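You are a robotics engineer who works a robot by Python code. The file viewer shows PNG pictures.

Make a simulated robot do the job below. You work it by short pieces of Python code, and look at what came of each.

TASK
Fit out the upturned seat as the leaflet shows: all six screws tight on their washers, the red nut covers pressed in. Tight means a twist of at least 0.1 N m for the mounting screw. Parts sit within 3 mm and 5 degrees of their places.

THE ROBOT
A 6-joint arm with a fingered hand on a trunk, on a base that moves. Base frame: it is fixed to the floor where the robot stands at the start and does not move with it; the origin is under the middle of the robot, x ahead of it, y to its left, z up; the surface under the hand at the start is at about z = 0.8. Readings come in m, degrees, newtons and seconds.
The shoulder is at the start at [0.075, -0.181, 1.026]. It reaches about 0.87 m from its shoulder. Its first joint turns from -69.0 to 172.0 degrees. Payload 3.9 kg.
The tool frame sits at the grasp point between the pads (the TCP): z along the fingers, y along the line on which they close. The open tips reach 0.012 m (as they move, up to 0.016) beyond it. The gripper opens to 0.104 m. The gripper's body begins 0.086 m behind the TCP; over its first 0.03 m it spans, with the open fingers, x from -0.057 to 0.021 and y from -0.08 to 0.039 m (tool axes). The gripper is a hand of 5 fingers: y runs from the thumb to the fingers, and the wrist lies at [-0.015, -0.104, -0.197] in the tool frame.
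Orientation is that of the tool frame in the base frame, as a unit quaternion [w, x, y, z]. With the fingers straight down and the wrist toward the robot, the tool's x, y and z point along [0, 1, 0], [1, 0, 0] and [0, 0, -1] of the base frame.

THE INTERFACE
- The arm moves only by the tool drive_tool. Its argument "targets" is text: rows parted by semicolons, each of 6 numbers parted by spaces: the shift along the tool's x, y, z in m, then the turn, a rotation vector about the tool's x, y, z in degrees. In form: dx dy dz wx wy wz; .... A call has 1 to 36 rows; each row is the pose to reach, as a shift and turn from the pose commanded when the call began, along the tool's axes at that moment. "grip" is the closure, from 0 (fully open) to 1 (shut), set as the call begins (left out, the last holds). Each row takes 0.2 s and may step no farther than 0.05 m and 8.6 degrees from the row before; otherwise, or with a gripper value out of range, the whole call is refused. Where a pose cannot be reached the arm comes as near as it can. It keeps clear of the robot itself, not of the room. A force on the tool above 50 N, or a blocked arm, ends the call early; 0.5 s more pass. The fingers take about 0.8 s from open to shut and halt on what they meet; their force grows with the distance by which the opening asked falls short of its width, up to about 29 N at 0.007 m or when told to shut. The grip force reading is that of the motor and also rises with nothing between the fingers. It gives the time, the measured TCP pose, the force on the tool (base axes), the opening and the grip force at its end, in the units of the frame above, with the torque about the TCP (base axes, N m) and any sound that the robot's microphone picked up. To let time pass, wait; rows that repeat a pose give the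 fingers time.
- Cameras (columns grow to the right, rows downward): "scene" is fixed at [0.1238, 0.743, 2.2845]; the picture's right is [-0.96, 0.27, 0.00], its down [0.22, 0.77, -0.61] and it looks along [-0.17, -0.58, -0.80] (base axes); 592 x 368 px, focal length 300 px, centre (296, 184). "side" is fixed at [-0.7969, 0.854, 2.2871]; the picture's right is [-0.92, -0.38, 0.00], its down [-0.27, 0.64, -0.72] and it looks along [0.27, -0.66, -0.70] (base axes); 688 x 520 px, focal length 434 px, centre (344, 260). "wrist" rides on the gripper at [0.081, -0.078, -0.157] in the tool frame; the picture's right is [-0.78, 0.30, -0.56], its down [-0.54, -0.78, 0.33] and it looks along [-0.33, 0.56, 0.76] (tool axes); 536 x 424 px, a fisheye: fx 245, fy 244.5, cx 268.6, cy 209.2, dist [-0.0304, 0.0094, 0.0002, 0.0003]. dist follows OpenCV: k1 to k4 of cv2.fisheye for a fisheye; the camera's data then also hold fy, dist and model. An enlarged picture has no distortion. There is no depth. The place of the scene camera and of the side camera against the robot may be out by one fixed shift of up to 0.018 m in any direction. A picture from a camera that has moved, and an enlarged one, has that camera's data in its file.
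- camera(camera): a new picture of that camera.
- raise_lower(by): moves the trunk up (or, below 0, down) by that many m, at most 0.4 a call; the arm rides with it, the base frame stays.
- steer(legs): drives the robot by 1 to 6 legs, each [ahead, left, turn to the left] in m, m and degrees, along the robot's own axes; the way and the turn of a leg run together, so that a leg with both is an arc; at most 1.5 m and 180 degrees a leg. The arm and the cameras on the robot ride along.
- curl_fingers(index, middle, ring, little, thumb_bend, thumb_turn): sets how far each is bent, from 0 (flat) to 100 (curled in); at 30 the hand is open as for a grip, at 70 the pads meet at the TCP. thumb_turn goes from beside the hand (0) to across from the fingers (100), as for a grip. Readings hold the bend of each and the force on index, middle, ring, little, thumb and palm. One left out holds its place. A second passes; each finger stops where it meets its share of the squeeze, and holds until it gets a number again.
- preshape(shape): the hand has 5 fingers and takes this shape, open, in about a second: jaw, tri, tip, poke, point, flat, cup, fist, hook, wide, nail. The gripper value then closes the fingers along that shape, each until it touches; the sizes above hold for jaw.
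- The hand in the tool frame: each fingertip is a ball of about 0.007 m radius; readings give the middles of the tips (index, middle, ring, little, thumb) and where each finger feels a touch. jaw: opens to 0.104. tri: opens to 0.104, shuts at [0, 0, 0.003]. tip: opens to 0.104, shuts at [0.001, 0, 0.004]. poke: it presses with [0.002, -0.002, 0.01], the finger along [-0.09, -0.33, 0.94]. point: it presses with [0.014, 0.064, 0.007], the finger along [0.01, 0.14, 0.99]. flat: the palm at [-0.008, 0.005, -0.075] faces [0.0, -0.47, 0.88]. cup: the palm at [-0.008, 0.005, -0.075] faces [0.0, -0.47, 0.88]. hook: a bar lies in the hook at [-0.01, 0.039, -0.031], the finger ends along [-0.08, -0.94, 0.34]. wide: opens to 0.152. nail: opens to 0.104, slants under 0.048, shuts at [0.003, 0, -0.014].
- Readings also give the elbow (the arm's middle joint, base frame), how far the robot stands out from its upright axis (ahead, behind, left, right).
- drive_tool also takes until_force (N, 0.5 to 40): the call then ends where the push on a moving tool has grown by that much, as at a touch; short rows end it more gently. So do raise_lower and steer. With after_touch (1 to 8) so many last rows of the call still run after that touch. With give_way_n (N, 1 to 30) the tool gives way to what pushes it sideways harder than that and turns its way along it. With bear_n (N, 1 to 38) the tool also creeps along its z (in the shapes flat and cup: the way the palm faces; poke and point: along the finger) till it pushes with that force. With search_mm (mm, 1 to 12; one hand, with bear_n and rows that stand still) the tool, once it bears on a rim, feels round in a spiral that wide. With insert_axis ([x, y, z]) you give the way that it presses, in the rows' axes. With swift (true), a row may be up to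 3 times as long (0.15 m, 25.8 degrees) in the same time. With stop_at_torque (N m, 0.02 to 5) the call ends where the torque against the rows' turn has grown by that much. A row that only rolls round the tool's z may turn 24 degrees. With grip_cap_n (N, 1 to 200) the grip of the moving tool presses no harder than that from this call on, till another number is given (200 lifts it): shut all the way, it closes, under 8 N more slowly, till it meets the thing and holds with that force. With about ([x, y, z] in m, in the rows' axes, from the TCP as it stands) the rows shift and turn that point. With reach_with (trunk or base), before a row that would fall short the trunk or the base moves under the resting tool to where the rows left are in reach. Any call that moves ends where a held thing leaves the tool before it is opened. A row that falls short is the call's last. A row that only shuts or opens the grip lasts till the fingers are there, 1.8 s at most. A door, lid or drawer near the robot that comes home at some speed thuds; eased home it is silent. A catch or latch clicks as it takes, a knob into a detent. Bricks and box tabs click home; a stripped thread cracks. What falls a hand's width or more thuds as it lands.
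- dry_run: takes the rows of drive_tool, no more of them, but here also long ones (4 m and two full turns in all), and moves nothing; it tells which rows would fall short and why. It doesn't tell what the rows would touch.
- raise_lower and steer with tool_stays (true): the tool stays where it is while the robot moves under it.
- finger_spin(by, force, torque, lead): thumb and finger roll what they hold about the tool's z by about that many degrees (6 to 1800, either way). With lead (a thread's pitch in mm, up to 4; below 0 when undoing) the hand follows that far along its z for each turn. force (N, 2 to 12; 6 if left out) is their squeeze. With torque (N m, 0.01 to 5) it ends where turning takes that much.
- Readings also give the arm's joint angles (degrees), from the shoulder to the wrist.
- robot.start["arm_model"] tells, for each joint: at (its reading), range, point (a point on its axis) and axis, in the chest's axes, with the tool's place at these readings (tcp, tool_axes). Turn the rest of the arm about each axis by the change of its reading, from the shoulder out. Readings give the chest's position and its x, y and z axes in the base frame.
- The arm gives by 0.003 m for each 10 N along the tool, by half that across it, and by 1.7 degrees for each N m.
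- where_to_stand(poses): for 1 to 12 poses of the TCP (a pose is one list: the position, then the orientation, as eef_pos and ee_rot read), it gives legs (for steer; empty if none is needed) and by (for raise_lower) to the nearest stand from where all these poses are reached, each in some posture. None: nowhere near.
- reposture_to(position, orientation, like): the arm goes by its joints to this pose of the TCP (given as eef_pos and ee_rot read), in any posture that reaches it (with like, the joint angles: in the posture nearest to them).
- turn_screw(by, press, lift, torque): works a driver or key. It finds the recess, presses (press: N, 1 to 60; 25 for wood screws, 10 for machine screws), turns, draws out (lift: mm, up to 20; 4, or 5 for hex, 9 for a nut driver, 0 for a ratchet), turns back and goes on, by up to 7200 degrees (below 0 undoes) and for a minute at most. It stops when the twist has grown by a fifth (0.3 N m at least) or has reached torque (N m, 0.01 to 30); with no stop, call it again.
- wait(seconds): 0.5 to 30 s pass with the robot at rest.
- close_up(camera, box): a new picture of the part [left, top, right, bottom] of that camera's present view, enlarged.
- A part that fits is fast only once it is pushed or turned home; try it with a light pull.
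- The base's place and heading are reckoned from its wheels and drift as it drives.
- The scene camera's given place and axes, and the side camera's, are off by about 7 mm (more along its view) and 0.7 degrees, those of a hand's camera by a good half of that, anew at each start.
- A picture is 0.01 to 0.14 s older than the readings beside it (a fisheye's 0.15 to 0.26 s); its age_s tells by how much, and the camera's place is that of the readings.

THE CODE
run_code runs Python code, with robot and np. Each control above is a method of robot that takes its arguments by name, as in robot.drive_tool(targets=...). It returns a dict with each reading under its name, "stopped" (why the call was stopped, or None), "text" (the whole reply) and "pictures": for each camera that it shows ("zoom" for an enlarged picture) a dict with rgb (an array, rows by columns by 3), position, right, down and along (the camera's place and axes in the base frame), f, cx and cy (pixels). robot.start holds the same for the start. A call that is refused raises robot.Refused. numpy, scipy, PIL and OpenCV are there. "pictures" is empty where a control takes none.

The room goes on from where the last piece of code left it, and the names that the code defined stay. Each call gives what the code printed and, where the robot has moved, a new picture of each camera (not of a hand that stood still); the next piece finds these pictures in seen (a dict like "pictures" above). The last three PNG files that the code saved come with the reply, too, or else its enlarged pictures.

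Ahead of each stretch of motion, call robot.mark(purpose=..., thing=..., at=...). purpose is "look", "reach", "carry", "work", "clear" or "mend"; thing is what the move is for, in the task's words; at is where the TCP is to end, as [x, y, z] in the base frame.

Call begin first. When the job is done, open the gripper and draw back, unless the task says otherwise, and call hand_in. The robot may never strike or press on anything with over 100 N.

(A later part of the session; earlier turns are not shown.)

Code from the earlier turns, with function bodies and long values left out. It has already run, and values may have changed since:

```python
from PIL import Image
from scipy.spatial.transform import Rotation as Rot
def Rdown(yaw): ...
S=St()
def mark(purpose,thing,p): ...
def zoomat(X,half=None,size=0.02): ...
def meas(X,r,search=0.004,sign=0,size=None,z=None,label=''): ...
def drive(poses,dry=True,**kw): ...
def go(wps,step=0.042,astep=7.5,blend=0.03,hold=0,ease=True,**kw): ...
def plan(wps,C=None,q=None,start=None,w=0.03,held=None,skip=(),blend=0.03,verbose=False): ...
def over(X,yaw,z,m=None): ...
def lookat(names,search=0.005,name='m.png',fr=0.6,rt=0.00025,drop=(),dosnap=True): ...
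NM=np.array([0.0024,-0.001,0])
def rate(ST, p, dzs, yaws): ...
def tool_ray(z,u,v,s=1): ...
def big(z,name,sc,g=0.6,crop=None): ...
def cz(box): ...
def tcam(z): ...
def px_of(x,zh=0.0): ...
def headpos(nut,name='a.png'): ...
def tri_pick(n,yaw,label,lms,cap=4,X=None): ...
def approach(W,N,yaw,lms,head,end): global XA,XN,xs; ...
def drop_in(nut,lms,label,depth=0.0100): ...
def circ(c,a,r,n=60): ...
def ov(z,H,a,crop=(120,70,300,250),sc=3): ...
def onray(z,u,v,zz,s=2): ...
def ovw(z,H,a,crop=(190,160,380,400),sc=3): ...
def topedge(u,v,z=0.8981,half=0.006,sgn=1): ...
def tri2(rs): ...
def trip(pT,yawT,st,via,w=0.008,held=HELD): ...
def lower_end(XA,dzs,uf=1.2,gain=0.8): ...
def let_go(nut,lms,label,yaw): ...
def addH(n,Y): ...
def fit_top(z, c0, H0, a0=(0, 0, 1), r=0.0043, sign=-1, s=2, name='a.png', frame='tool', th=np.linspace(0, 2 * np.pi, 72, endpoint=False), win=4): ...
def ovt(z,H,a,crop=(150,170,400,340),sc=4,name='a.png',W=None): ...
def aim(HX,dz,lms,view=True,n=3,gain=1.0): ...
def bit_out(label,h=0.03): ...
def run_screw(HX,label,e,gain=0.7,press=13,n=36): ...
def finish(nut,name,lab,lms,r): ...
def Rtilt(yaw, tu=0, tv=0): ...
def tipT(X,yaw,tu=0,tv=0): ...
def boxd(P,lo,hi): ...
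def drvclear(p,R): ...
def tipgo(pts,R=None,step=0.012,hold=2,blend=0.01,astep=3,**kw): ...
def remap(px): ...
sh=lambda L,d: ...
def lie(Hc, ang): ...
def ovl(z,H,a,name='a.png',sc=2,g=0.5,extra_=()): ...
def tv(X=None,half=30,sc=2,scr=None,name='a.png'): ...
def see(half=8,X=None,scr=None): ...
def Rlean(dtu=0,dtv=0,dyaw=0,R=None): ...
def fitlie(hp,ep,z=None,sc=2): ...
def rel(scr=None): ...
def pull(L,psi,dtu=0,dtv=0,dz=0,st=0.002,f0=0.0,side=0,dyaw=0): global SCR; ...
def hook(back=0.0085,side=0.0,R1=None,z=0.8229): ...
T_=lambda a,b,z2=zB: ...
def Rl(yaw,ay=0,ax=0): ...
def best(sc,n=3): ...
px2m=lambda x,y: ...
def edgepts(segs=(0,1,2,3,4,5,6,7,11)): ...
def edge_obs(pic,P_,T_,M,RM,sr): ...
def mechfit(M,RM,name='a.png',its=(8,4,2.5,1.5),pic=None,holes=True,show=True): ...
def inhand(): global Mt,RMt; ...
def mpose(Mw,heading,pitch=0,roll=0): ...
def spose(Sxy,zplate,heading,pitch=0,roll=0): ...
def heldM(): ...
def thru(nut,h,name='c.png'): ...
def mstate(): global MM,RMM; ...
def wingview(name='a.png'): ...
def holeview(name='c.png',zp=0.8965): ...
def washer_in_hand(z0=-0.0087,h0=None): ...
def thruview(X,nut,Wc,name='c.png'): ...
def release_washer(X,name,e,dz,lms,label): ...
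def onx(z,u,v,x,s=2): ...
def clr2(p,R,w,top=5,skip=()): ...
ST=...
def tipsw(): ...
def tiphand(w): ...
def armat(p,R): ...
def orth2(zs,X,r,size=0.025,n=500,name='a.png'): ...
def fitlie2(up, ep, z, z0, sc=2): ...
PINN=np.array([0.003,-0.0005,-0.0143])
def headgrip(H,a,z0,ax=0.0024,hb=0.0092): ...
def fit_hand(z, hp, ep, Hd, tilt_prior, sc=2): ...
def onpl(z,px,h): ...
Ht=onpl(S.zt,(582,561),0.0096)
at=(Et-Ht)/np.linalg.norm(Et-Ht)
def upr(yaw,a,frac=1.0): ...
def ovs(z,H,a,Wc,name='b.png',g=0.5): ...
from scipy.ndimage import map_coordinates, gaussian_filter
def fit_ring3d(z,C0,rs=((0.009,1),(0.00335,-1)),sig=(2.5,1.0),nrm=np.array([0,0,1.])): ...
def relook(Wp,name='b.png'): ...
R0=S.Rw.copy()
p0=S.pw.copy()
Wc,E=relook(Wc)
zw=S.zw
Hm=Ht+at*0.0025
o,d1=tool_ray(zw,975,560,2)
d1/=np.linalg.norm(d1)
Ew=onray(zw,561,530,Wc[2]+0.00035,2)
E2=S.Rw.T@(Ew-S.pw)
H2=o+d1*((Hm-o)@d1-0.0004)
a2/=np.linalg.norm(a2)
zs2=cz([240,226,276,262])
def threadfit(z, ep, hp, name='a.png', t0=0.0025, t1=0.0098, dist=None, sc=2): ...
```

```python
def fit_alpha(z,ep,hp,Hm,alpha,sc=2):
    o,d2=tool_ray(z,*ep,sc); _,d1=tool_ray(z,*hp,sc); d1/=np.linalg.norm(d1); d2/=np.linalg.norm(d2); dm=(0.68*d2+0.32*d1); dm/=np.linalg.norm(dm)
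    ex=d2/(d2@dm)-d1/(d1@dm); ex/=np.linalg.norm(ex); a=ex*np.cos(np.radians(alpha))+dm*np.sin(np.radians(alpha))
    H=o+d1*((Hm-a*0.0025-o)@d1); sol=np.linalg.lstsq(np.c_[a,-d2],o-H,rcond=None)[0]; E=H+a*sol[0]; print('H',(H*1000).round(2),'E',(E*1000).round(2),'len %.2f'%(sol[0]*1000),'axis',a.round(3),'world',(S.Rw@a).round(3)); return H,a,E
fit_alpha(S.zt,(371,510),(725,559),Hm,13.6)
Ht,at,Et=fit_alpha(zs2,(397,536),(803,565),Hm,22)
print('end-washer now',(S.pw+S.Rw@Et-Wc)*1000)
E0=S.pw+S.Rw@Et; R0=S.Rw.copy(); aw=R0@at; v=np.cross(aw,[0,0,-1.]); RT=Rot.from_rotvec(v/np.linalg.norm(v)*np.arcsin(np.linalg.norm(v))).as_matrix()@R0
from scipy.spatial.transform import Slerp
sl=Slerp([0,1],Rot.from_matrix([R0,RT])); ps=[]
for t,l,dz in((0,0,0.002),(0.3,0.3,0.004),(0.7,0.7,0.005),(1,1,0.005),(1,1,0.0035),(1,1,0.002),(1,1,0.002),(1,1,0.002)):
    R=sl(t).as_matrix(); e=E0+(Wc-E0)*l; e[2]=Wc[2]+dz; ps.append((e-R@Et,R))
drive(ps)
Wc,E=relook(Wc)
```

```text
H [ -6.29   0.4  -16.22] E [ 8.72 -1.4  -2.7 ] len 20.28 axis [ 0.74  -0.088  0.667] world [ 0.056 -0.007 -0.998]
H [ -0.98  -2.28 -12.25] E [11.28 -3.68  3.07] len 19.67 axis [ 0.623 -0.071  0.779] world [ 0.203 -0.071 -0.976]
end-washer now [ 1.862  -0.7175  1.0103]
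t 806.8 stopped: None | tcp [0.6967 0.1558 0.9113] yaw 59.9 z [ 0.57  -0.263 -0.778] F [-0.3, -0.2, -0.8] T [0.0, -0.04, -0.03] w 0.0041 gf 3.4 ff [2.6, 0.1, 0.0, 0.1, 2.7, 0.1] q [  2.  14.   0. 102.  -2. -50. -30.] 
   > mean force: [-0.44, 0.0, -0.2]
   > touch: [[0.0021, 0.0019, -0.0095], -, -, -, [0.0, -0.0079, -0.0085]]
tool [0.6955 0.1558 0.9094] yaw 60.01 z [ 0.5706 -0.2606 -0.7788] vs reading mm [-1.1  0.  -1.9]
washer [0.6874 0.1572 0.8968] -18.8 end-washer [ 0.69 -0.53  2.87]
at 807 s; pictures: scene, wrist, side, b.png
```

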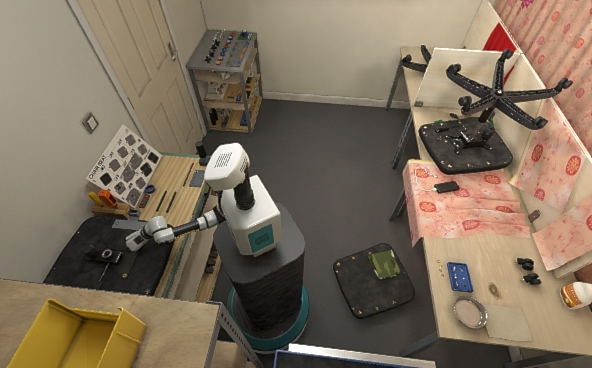

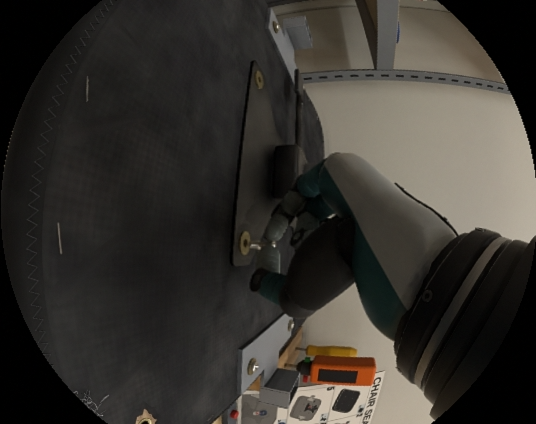

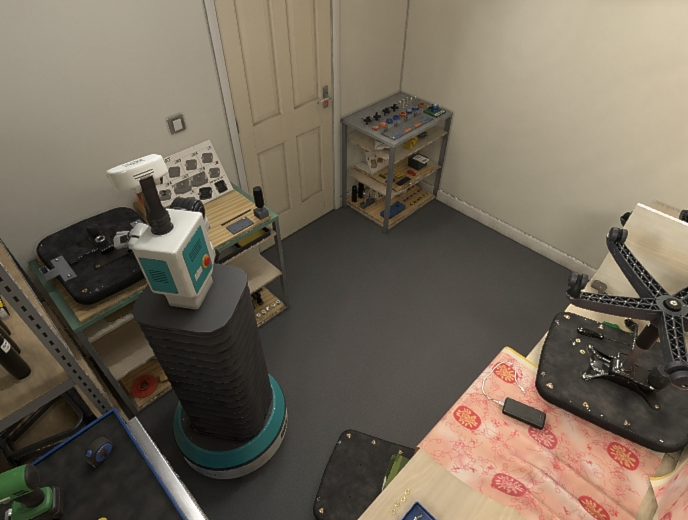

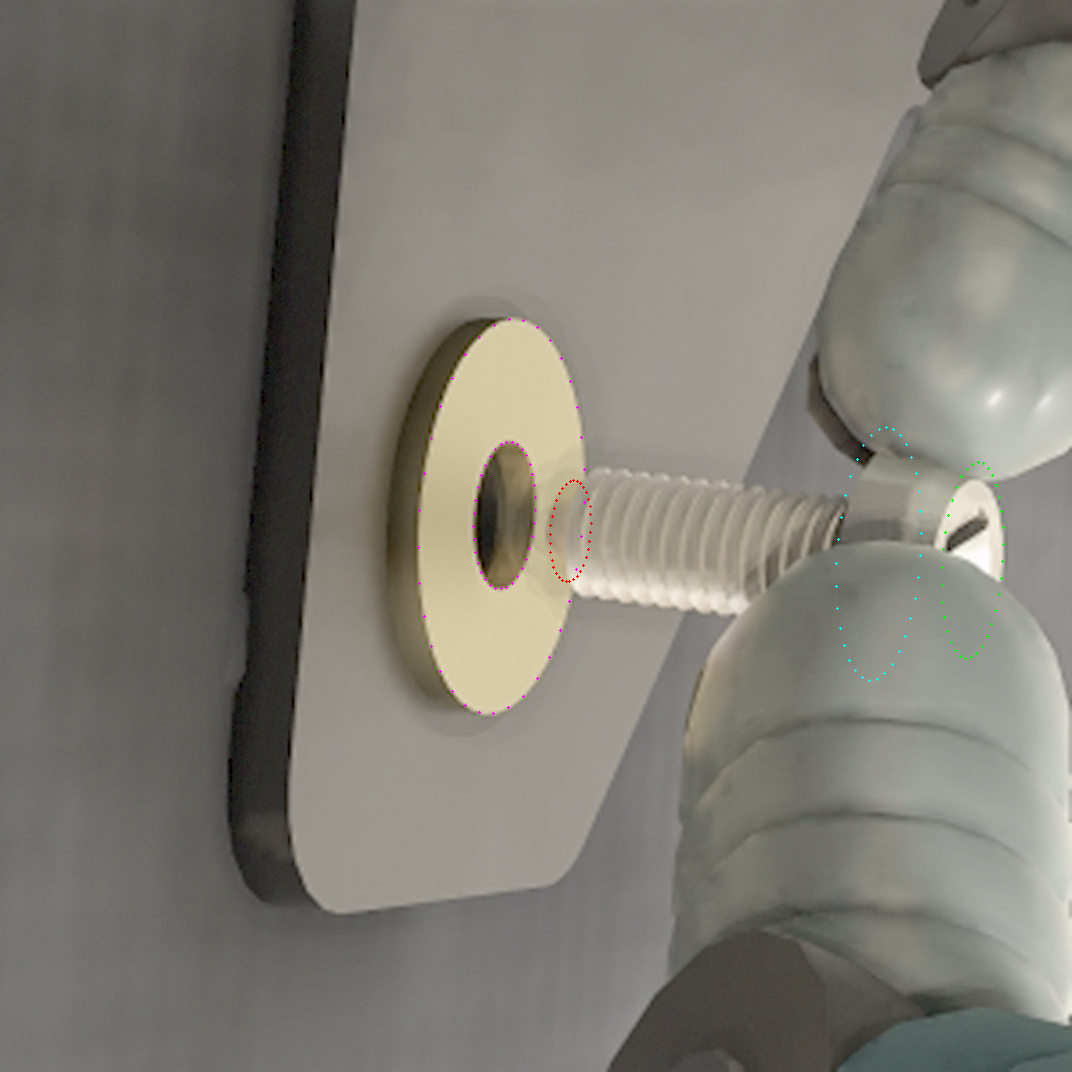

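```python
R0=S.Rw.copy(); p0=S.pw.copy(); d=np.r_[(Wc-E)[:2]+[-0.0002,0.0001],0]
drive([(p0+d*1.0+[0,0,dz],R0) for dz in(-0.0008,-0.0019,-0.0019,-0.0019)],dry=False)
Wc,E=relook(Wc)
```

```text
t 807.8 stopped: None | tcp [0.6941 0.1579 0.9085] yaw 59.9 z [ 0.57  -0.263 -0.778] F [0.2, 0.0, -0.6] T [0.04, 0.01, -0.04] w 0.0041 gf 2.8 ff [2.7, 0.0, 0.1, 0.0, 2.6, 0.1] q [  2.  14.   0. 101.  -2. -50. -30.] 
   > mean force: [-0.14, -0.18, 0.26]
   > touch: [[0.0019, 0.0021, -0.0101], -, -, -, [0.0004, -0.0075, -0.008]]
tool [0.6944 0.1566 0.9073] yaw 60.01 z [ 0.5701 -0.2607 -0.7791] vs reading mm [ 0.2 -1.3 -1.2]
washer [0.688  0.1564 0.8967] -19.4 end-washer [-1.09  1.06  0.88]
at 808 s; pictures: scene, wrist, side, b.png
```

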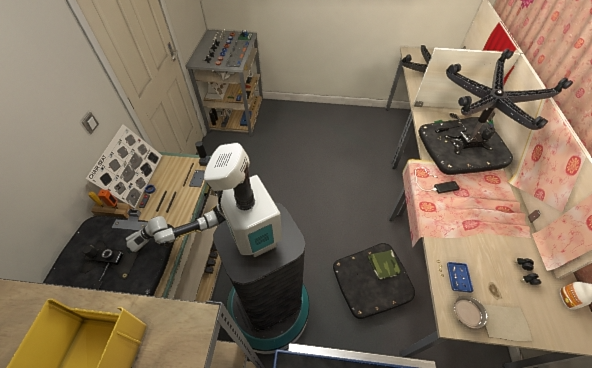

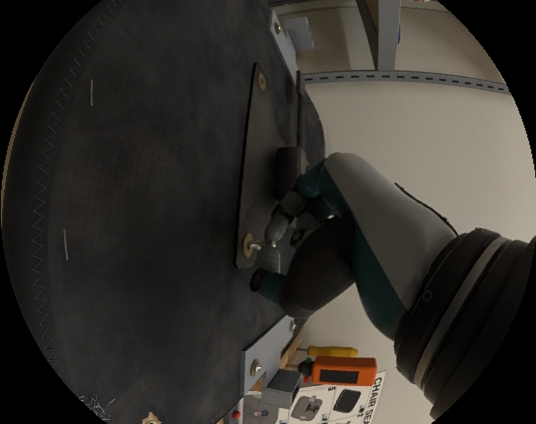

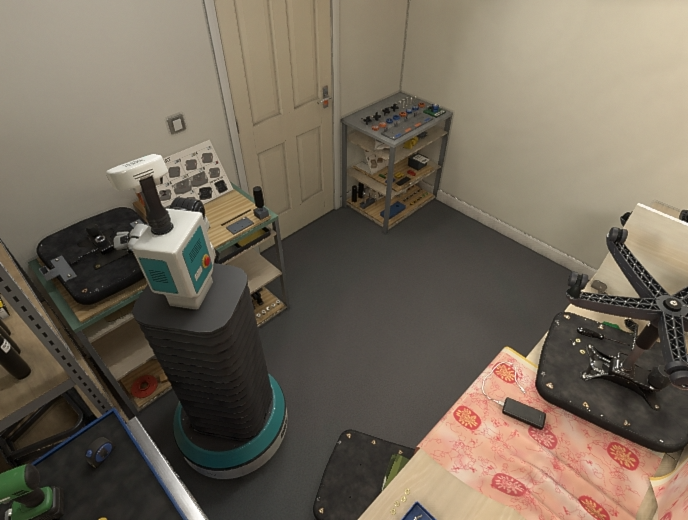

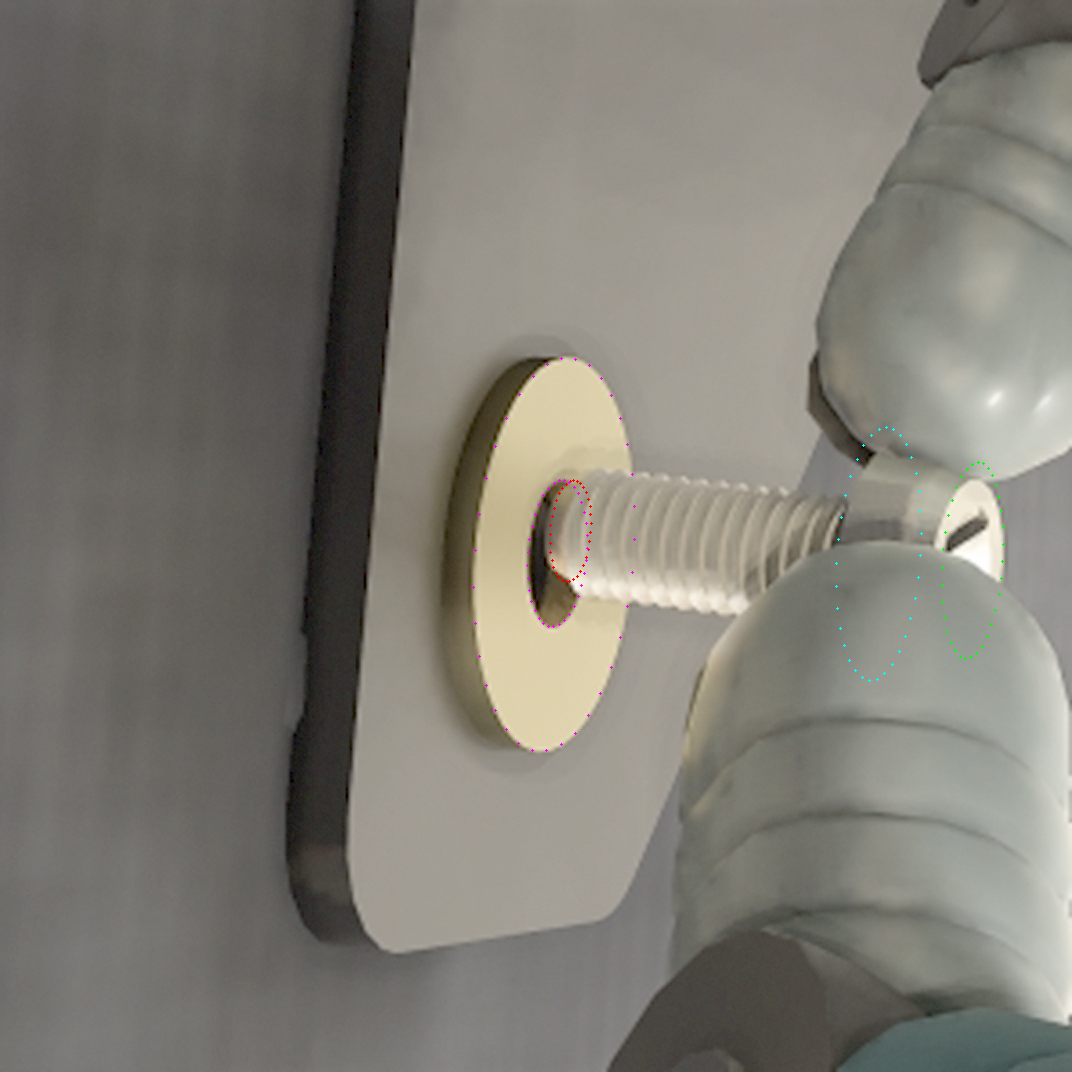

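```python
R0=S.Rw.copy(); p0=S.pw.copy()
drive([(p0+[0.0004,-0.0004,-0.0001],R0)]*2,dry=False)
Wc,E=relook(Wc)
```

```text
t 808.3 stopped: None | tcp [0.6942 0.1579 0.9086] yaw 60.1 z [ 0.574 -0.262 -0.776] F [0.2, 0.6, -0.5] T [0.01, 0.03, 0.01] w 0.0041 gf 3.0 ff [2.7, 0.0, 0.1, 0.0, 2.6, 0.1] q [  2.  14.   0. 101.  -2. -50. -30.] 
   > touch: [[0.001, 0.0026, -0.0105], -, -, -, [0.0, -0.0078, -0.0077]]
tool [0.6945 0.1567 0.9076] yaw 60.01 z [ 0.5704 -0.2605 -0.779 ] vs reading mm [ 0.2 -1.3 -1.1]
washer [0.6872 0.1573 0.8976] -19.8 end-washer [-0.15  0.3   0.25]
at 808 s; pictures: scene, wrist, side, b.png
```

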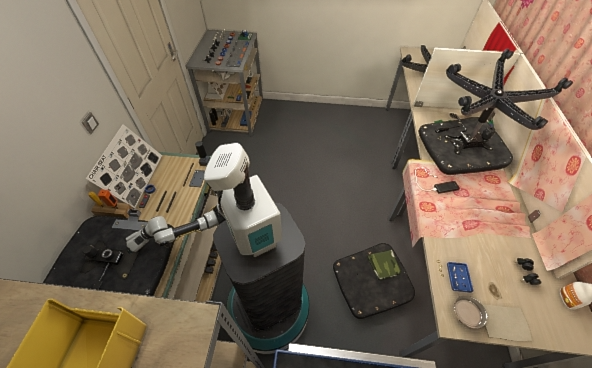

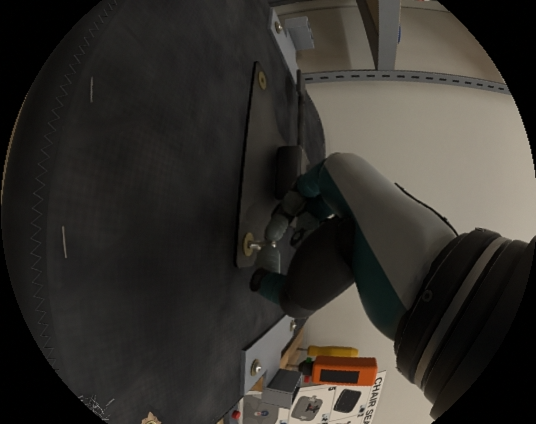

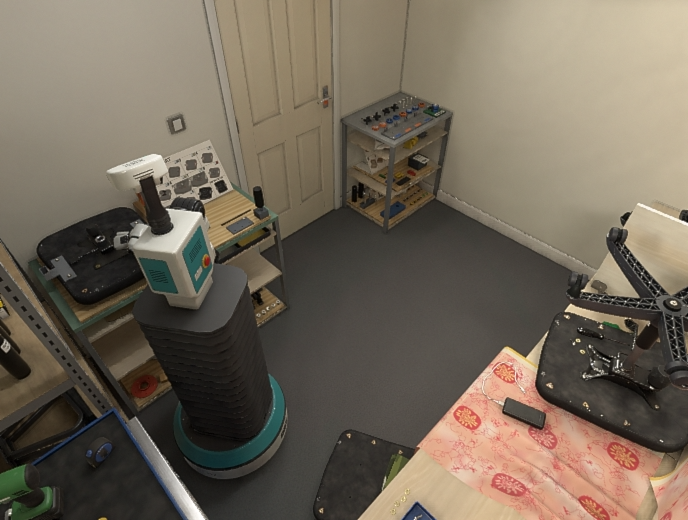

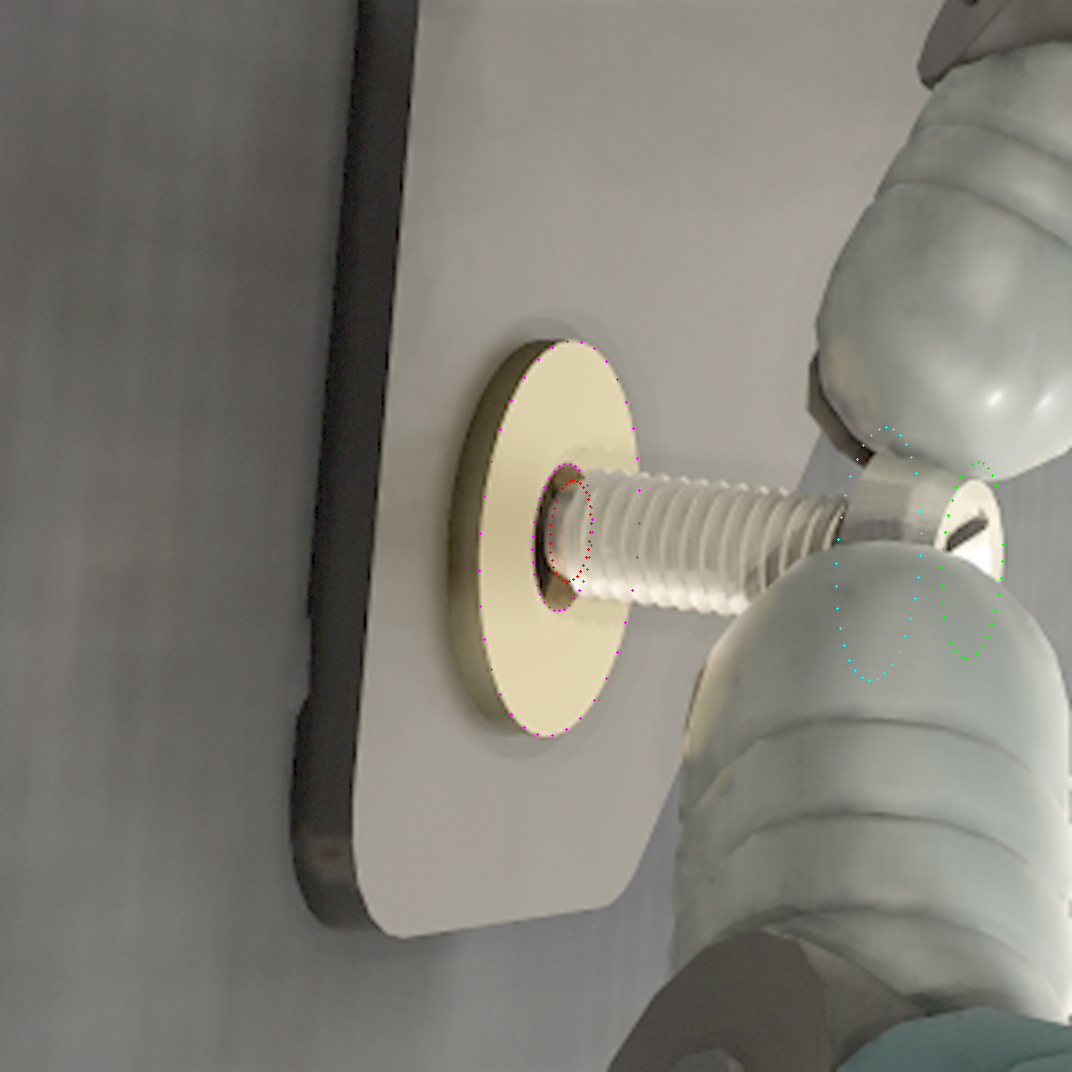

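```python
R0=S.Rw.copy(); p0=S.pw.copy()
drive([(p0+[0.00005,-0.0001,-0.0008],R0),(p0+[0.0001,-0.0002,-0.0016],R0),(p0+[0.0001,-0.0002,-0.0016],R0)],dry=False)
Wc,E=relook(Wc)
```

```text
t 809.2 stopped: None | tcp [0.696  0.1561 0.9079] yaw 60.1 z [ 0.574 -0.262 -0.776] F [-0.2, 0.8, 0.7] T [0.0, -0.02, 0.01] w 0.0041 gf 3.1 ff [2.8, 0.0, 0.0, 0.1, 2.7, 0.0] q [  2.  14.   0. 101.  -2. -49. -30.] 
   > touch: [[0.0008, 0.0015, -0.0099], -, -, -, [-0.0008, -0.0082, -0.0089]]
tool [0.6947 0.1555 0.9072] yaw 59.92 z [ 0.5709 -0.262  -0.7781] vs reading mm [-1.3 -0.6 -0.7]
washer [0.6874 0.1566 0.8985] -21.7 end-washer [-0.17 -0.22 -1.06]
at 809 s; pictures: scene, wrist, side, b.png
```

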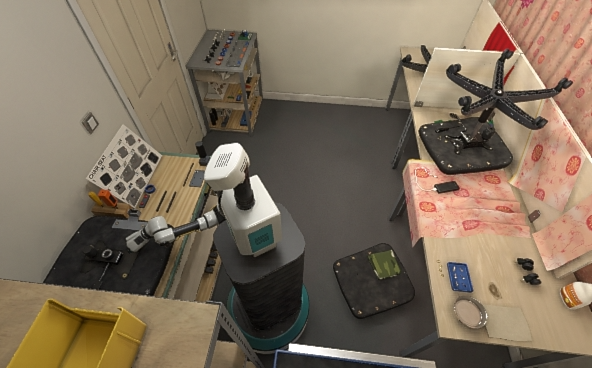

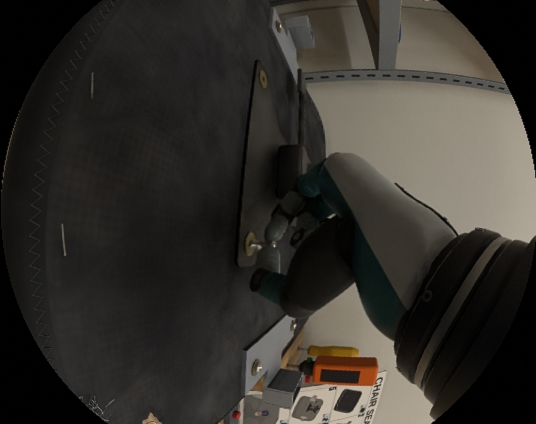

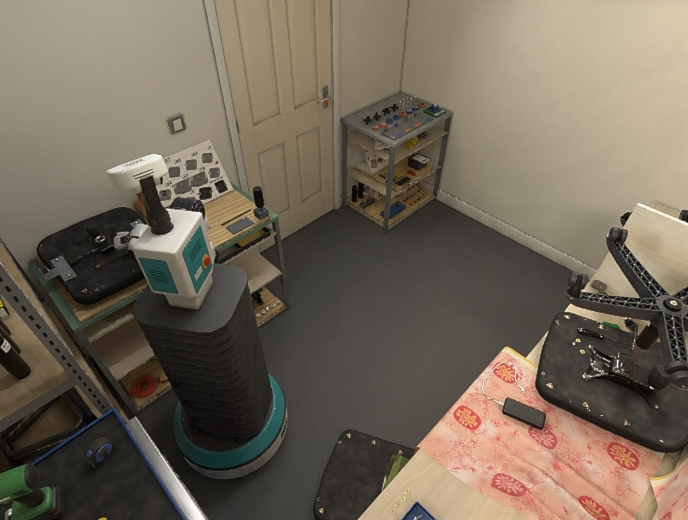

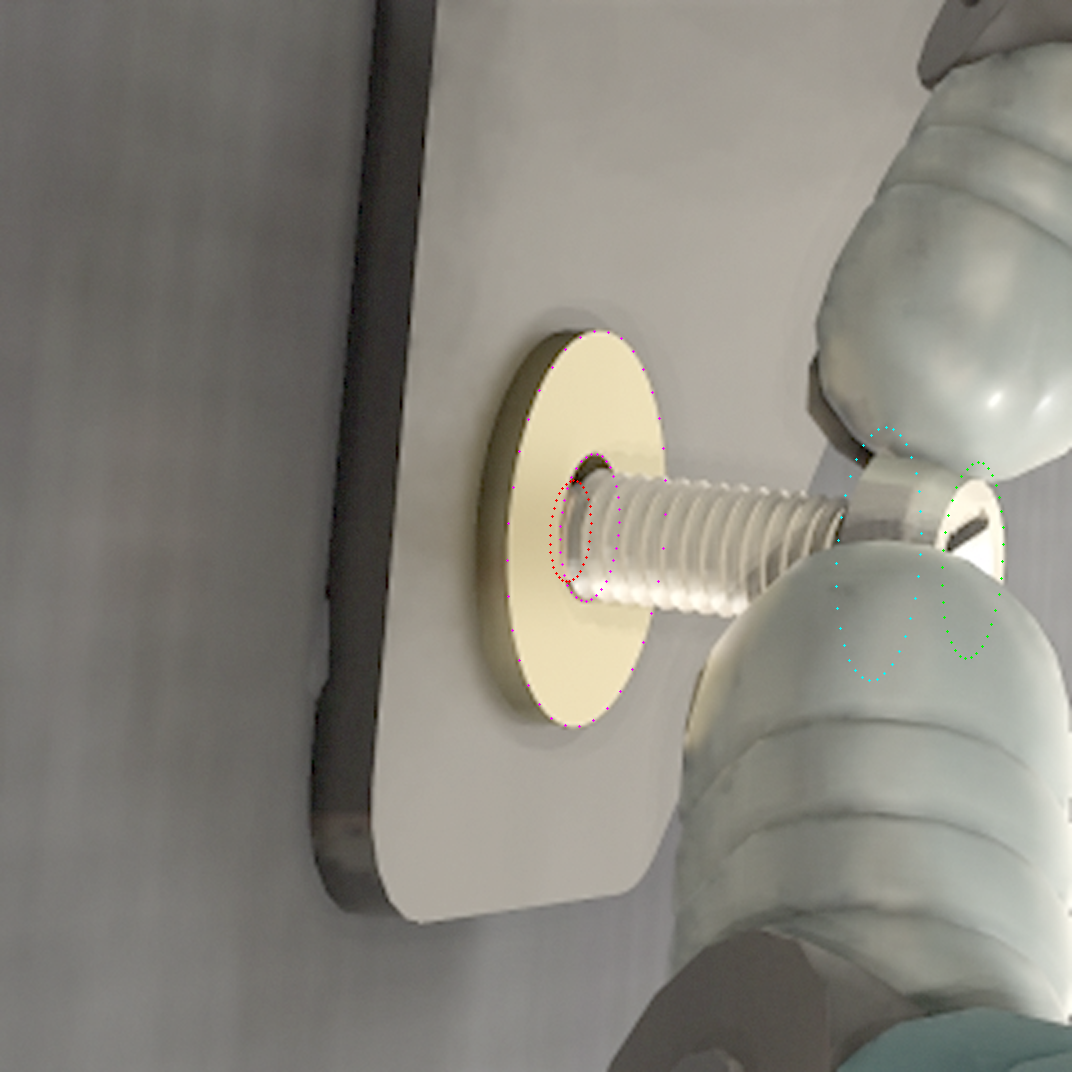

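```python
R0=S.Rw.copy(); p0=S.pw.copy()
drive([(p0+d,R0) for d in([0.0003,-0.0003,-0.0003],[0.0004,-0.0004,-0.0012],[0.0005,-0.0005,-0.0024],[0.0005,-0.0005,-0.0024])],dry=False)
Wc,E=relook(Wc)
```

```text
t 810.7 stopped: stopped in row 4: the held thing left the tool; the commanded pose is now the measured one | tcp [0.6949 0.1568 0.9033] yaw 59.9 z [ 0.57  -0.263 -0.778] F [0.9, -0.3, 0.7] T [-0.01, 0.02, -0.02] w 0.0 gf 2.8 ff [0.1, 0.1, 0.0, 0.0, 0.0, 0.0] q [  2.  14.   0. 100.  -2. -49. -30.] 
   > stopped in row 4: the held thing left the tool; the commanded pose is now the measured one
tool [0.6959 0.1558 0.9028] yaw 60.02 z [ 0.5717 -0.2611 -0.7778] vs reading mm [ 1.  -1.  -0.5]
washer [0.6901 0.1551 0.8974] -20.2 end-washer [-1.6   1.55 -4.36]
at 811 s; pictures: scene, wrist, side, b.png
```

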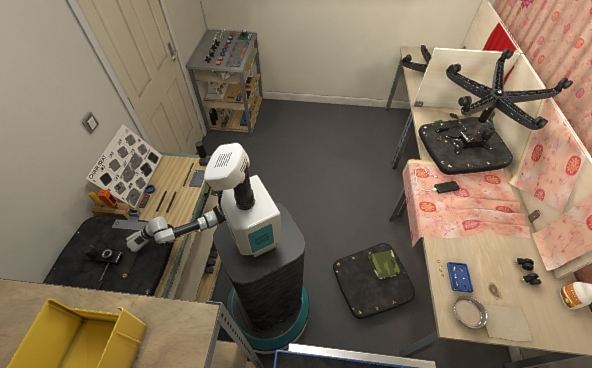

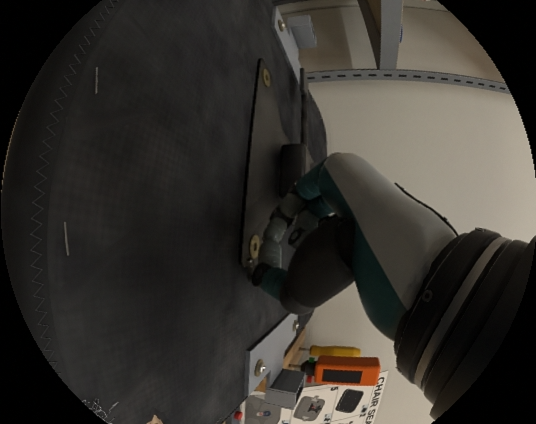

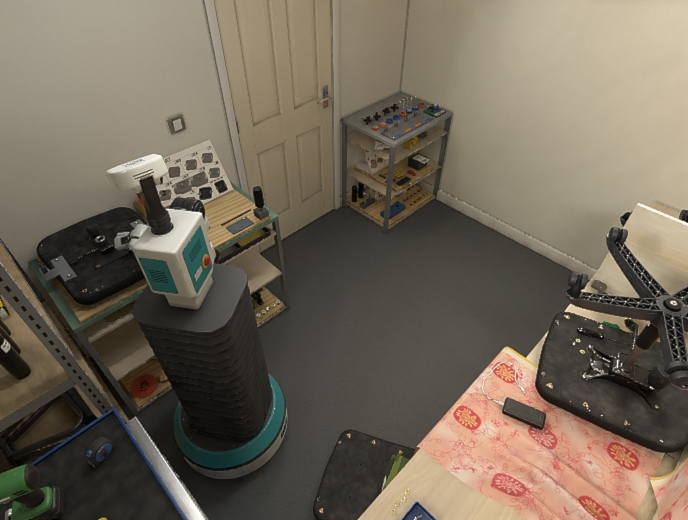

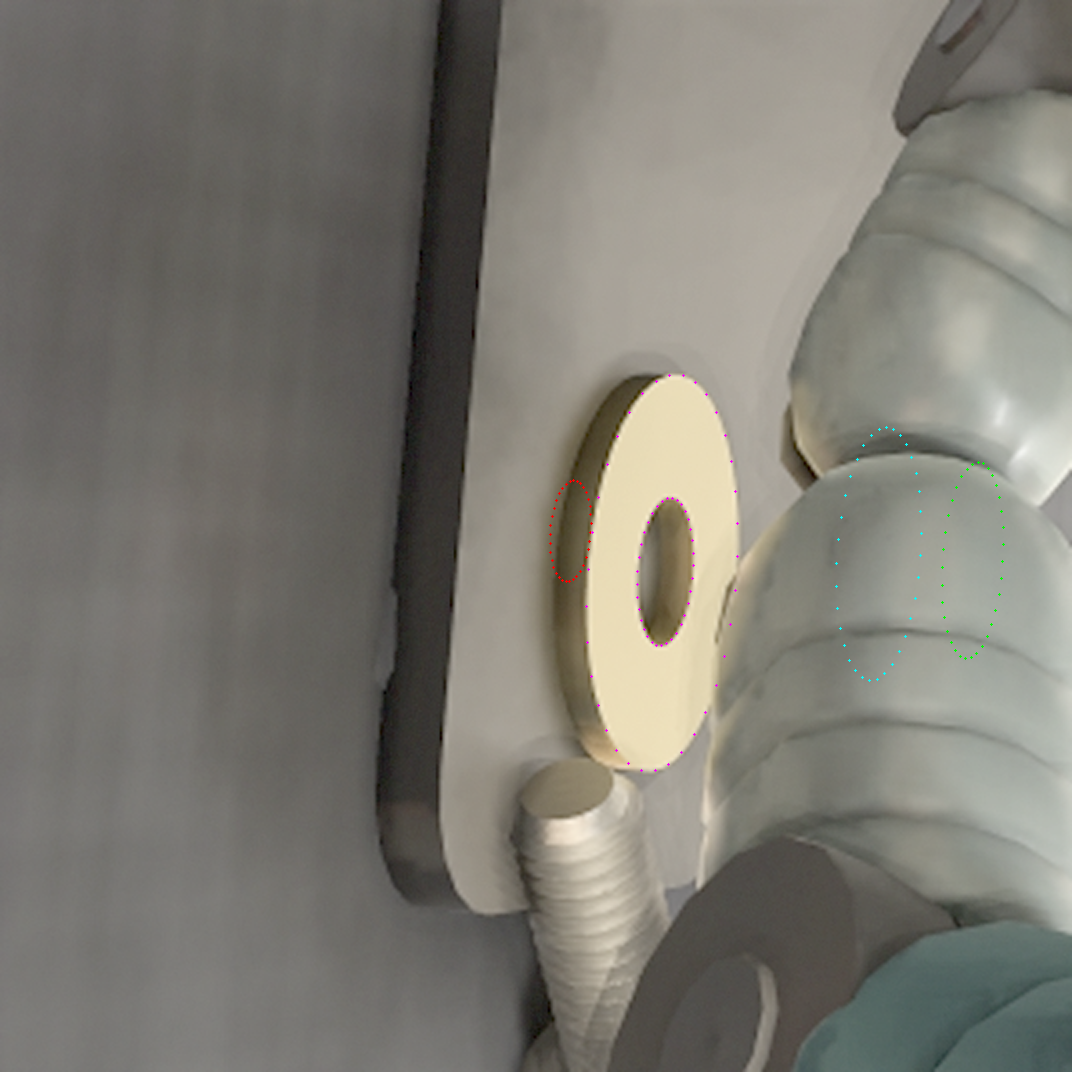

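```python
G0=S.pw+S.Rw@PINN; R0=S.Rw.copy(); RV=Rdown(45); pV=np.array([0.686,0.153,0.918])
mark('mend','washer on the mechanism\'s right hole',pV)
drive([(S.pw+[0,0,z],R0) for z in(0.003,0.009)],dry=False)
go([(pV,RV)],step=0.012,astep=7,hold=2,grip=0.79)
lookat(['CR','CL','HRn2'])
z=zoomat(np.array([0.685,0.145,0.896]),half=45); S.zt=z; big(z,'a.png',2,0.5)
```

```text
t 811.6 stopped: None | tcp [0.6965 0.1566 0.9125] yaw 59.9 z [ 0.572 -0.262 -0.777] F [-0.4, 0.0, -0.1] T [-0.02, -0.01, 0.01] w 0.0 gf 4.2 ff [0.0, 0.1, 0.0, 0.1, 0.0, 0.0] q [  2.  15.   0. 102.  -2. -50. -30.] 
t 813.8 stopped: None | tcp [0.6851 0.1532 0.9191] yaw 44.8 z [-0.001  0.004 -1.   ] F [-1.0, 0.3, -0.3] T [0.01, 0.0, -0.01] w 0.0215 gf 0.0 ff [0.1, 0.0, 0.0, 0.0, 0.0, 0.0] q [ 10.  29.   0.  99.  34. -71.  -5.] 
   > mean force: [-0.07, -0.21, 0.48]
CR [-0.5  0.6] r3.62 f1.00 | CL [0.7 1.3] r3.55 f0.67 | HRn2 [-0.7  0.2] r4.32 f0.94 | 
used ['CR', 'CL', 'HRn2'] | cmd [0.686 0.153 0.918]
dc [0.11 6.77 2.47 4.17 6.92 2.54] sd [0.39 0.34 0.73 0.86 0.74 1.09] rms mm 0.06 tips [1.8 0.6 1.1] T [ 1.2 -3.4  0.  -0.  -0.  16.3]
 view 261 dv [ 0.16 -0.15 -0.01 -1.98 -0.08  2.93] rms 0.01 3
tool [0.6868 0.1535 0.9181] yaw 45.02 z [ 0.0004  0.0006 -1.    ] vs reading mm [ 1.8  0.4 -1. ]
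at 814 s; pictures: scene, wrist, side, m.png, a.png
```

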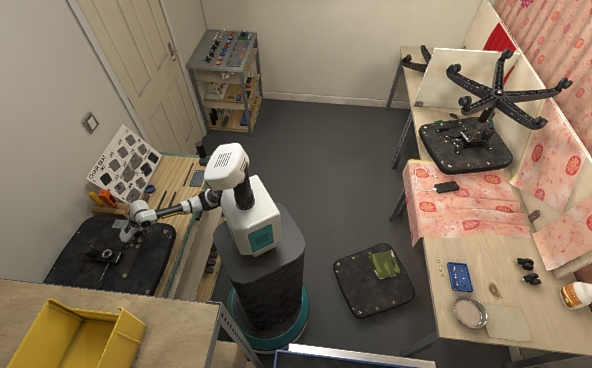

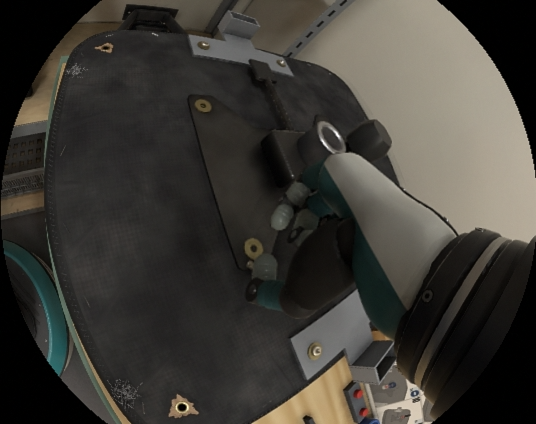

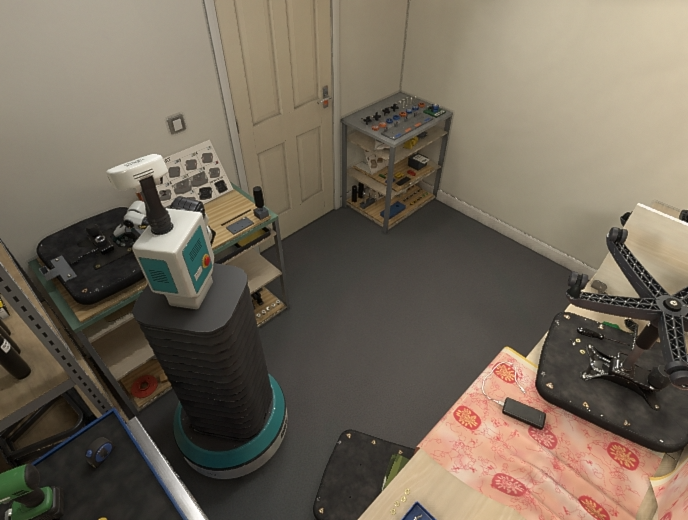

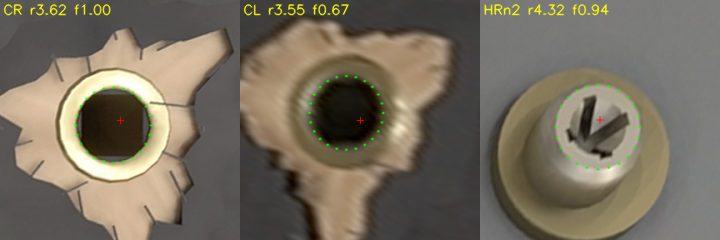

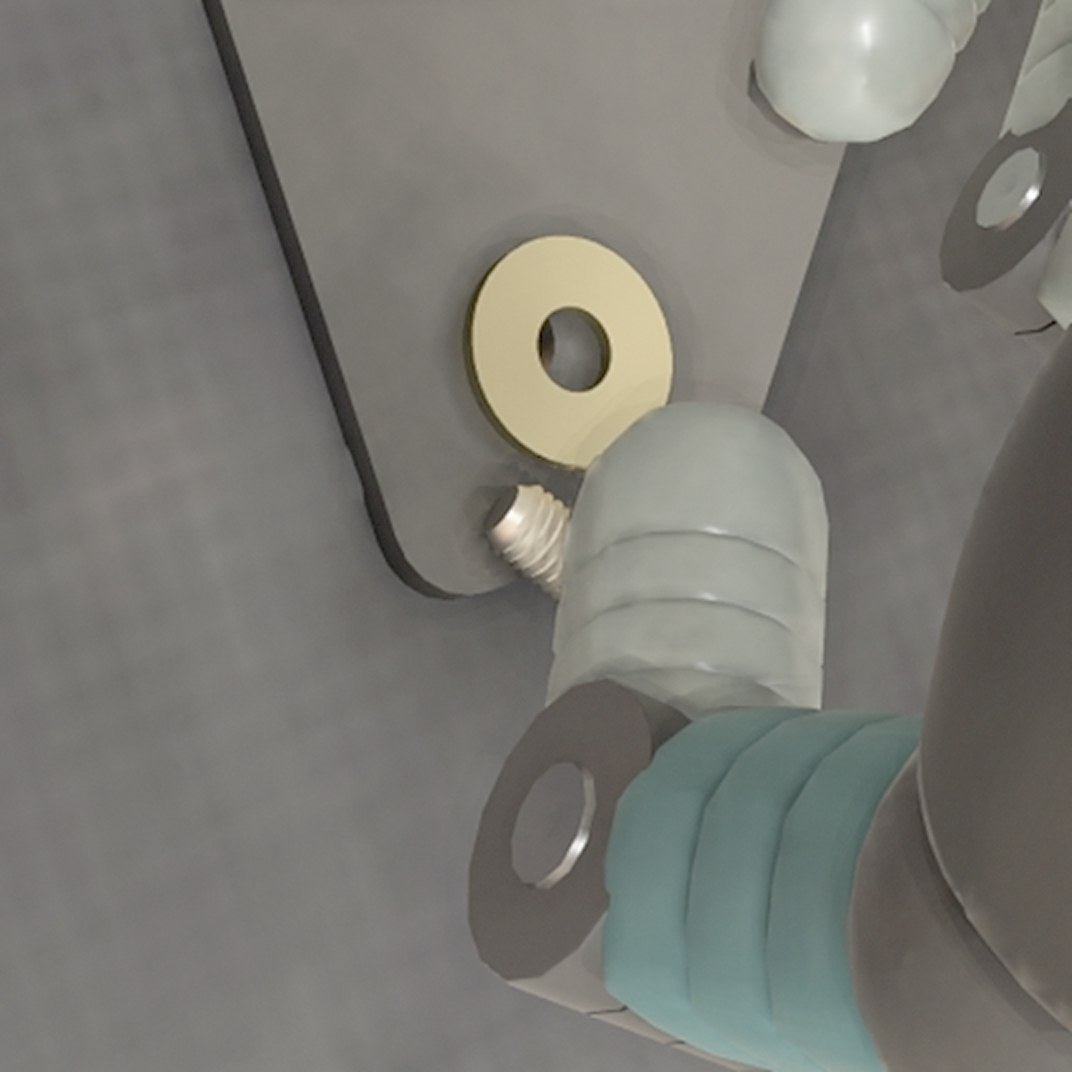

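```python
m=meas(np.array([0.6905,0.1545,0.8979]),0.009,0.003); W0=m['Y']; print(W0,m['r'],m['fr'])
X=np.array([0.6864,0.1571,0.8963]); thruview(X,'MR_near',W0)
zw=zoomat(W0,half=22); print(fit_ring3d(zw,W0,((0.009,1),(0.00335,-1))))
print('end',onray(S.zt,503,507,0.8993,2),'shank',onray(S.zt,567,560,0.8994,2),'corner',onray(S.zt,420,580,0.8963,2))
```

```text
[0.6902 0.1551 0.8979] 0.008979102171358258 0.8333333333333334
px/mm 36.36363636363637 cam [-0.112 -0.008  0.175]
(array([0.6904, 0.1551, 0.8975]), np.float64(-38.82446757884438))
end [0.6787 0.1459 0.8993] shank [0.6824 0.1406 0.8994] corner [0.6719 0.1431 0.8963]
at 814 s; pictures: c.png
```

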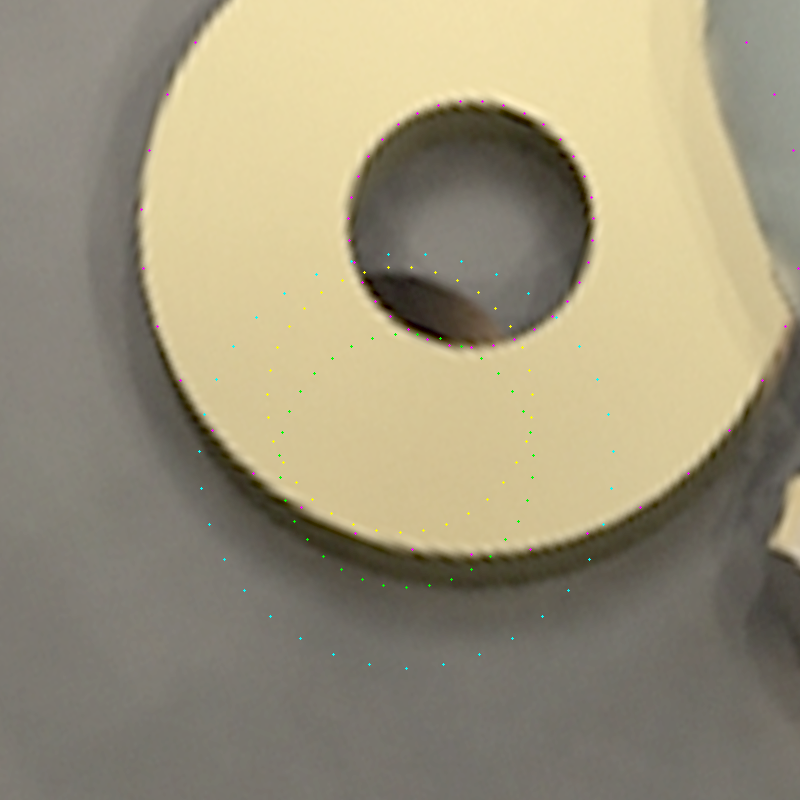

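```python
for yw in(-15,-5,5,15):
    R=Rdown(yw); p=np.array([0.688,0.156,0.890]); print(yw,rate(ST[-1:],p,[0,0.02],[R])[0].round(),plan([(p+[0,0,0.015],R),(p,R)],w=0.011))
Hs=np.array([0.690,0.130,0.8997]); hs=125
for ay in(30,):
    R=Rl(hs-90,ay); print(rate(ST[-1:],Hs-R@PINN,[0,0.02],[R])[0].round(),clr2(Hs+[0,0,0.003]-R@PINN,R,0.011))
```

```text
-15 [31.] n 10 margin 32 err 0.0000 elbow_z 1.02 maxdq 7 det -34..-25 q [ 15.   9.   0.  87. -19. -78.  49.]
    seat 0.003(tip@9), mbox 0.034(hand3@2), sock 0.057(hand3@2), table 0.083(tip@9)
-5 [33.] n 9 margin 35 err 0.0000 elbow_z 1.02 maxdq 7 det -32..-25 q [ 13.  12.   0.  90. -12. -75.  40.]
    seat 0.003(tip@8), mbox 0.033(hand3@3), sock 0.057(hand3@2), table 0.083(tip@8)
5 [36.] n 8 margin 38 err 0.0002 elbow_z 1.02 maxdq 6 det -30..-25 q [ 11.  15.   0.  93.  -4. -72.  31.]
    seat 0.003(tip@7), mbox 0.030(hand3@7), sock 0.056(hand3@2), table 0.083(tip@7)
15 [39.] n 6 margin 41 err 0.0000 elbow_z 1.03 maxdq 7 det -29..-25 q [ 10.  18.   0.  94.   5. -70.  22.]
    seat 0.003(tip@5), mbox 0.026(hand3@5), sock 0.054(hand7@5), table 0.083(tip@5)
[35.] seat 5.2(rDIP), mbox 46.5(iPIP), tubeR 61.0(heel2), sock 68.8(iPIP), table 84.7(rDIP)
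at 814 s; pictures: none, as the robot has not moved
```

```python
print(onray(S.zt,845,148,0.8963,2),onray(S.zt,765,410,0.8963,2),NM)
YW=-10; R=Rdown(YW); p=over(W0,YW,0.8925,np.array([0.003,-0.0012,0]))
go([(p+[0,0,0.012],R),(p,R)],step=0.012,astep=7.5,blend=0.004,hold=2)
lookat(['CR','CL','HLn2','HRn2'])
h=washer_in_hand(z0=S.pw[2]-0.8979,h0=S.Rw.T@(W0-S.pw)); print(S.r['fingertips'])
S.zt=cz([225,195,315,285]); big(S.zt,'a.png',2,0.5)
```

```text
[0.7244 0.1639 0.8963] [0.7067 0.1456 0.8963] [ 0.0024 -0.001   0.    ]
t 816.3 stopped: None | tcp [0.6905 0.1512 0.8936] yaw -10.0 z [-0.004 -0.002 -1.   ] F [0.2, 0.2, -0.4] T [0.03, -0.02, -0.01] w 0.0215 gf 0.0 ff [0.0, 0.0, 0.0, 0.0, 0.0, 0.0] q [ 14.  11.   0.  90. -15. -77.  45.] 
   > mean force: [0.06, -0.32, 0.08]
CR [1.  3.2] r3.60 f0.96 | 
used ['CR'] | cmd [0.6908 0.1519 0.8925]
dc [0.11 6.77 2.53 4.11 6.97 2.62] sd [0.39 0.34 0.72 0.86 0.74 1.09] rms mm 0.06 tips [1.8 0.6 1.1] T [ 1.3 -3.5  0.  -0.  -0.  16.3]
 view 262 dv [-0.36 -0.81  1.1  -2.28  0.7  -0.24] rms 0.01 1
tool [0.6907 0.1507 0.8925] yaw -10.04 z [-0.0053 -0.0016 -1.    ] vs reading mm [ 0.2 -0.5 -1.1]
washer in hand [ 4.57 -1.34 -5.36] r 8.97 f 0.86
[[0.0023, 0.0192, -0.0135], [-0.0082, -0.0038, -0.0477], [-0.0251, -0.0068, -0.0548], [-0.036, -0.0078, -0.0624], [0.0029, -0.0186, -0.0153]]
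at 816 s; pictures: scene, wrist, side, m.png, w.png, a.png
```

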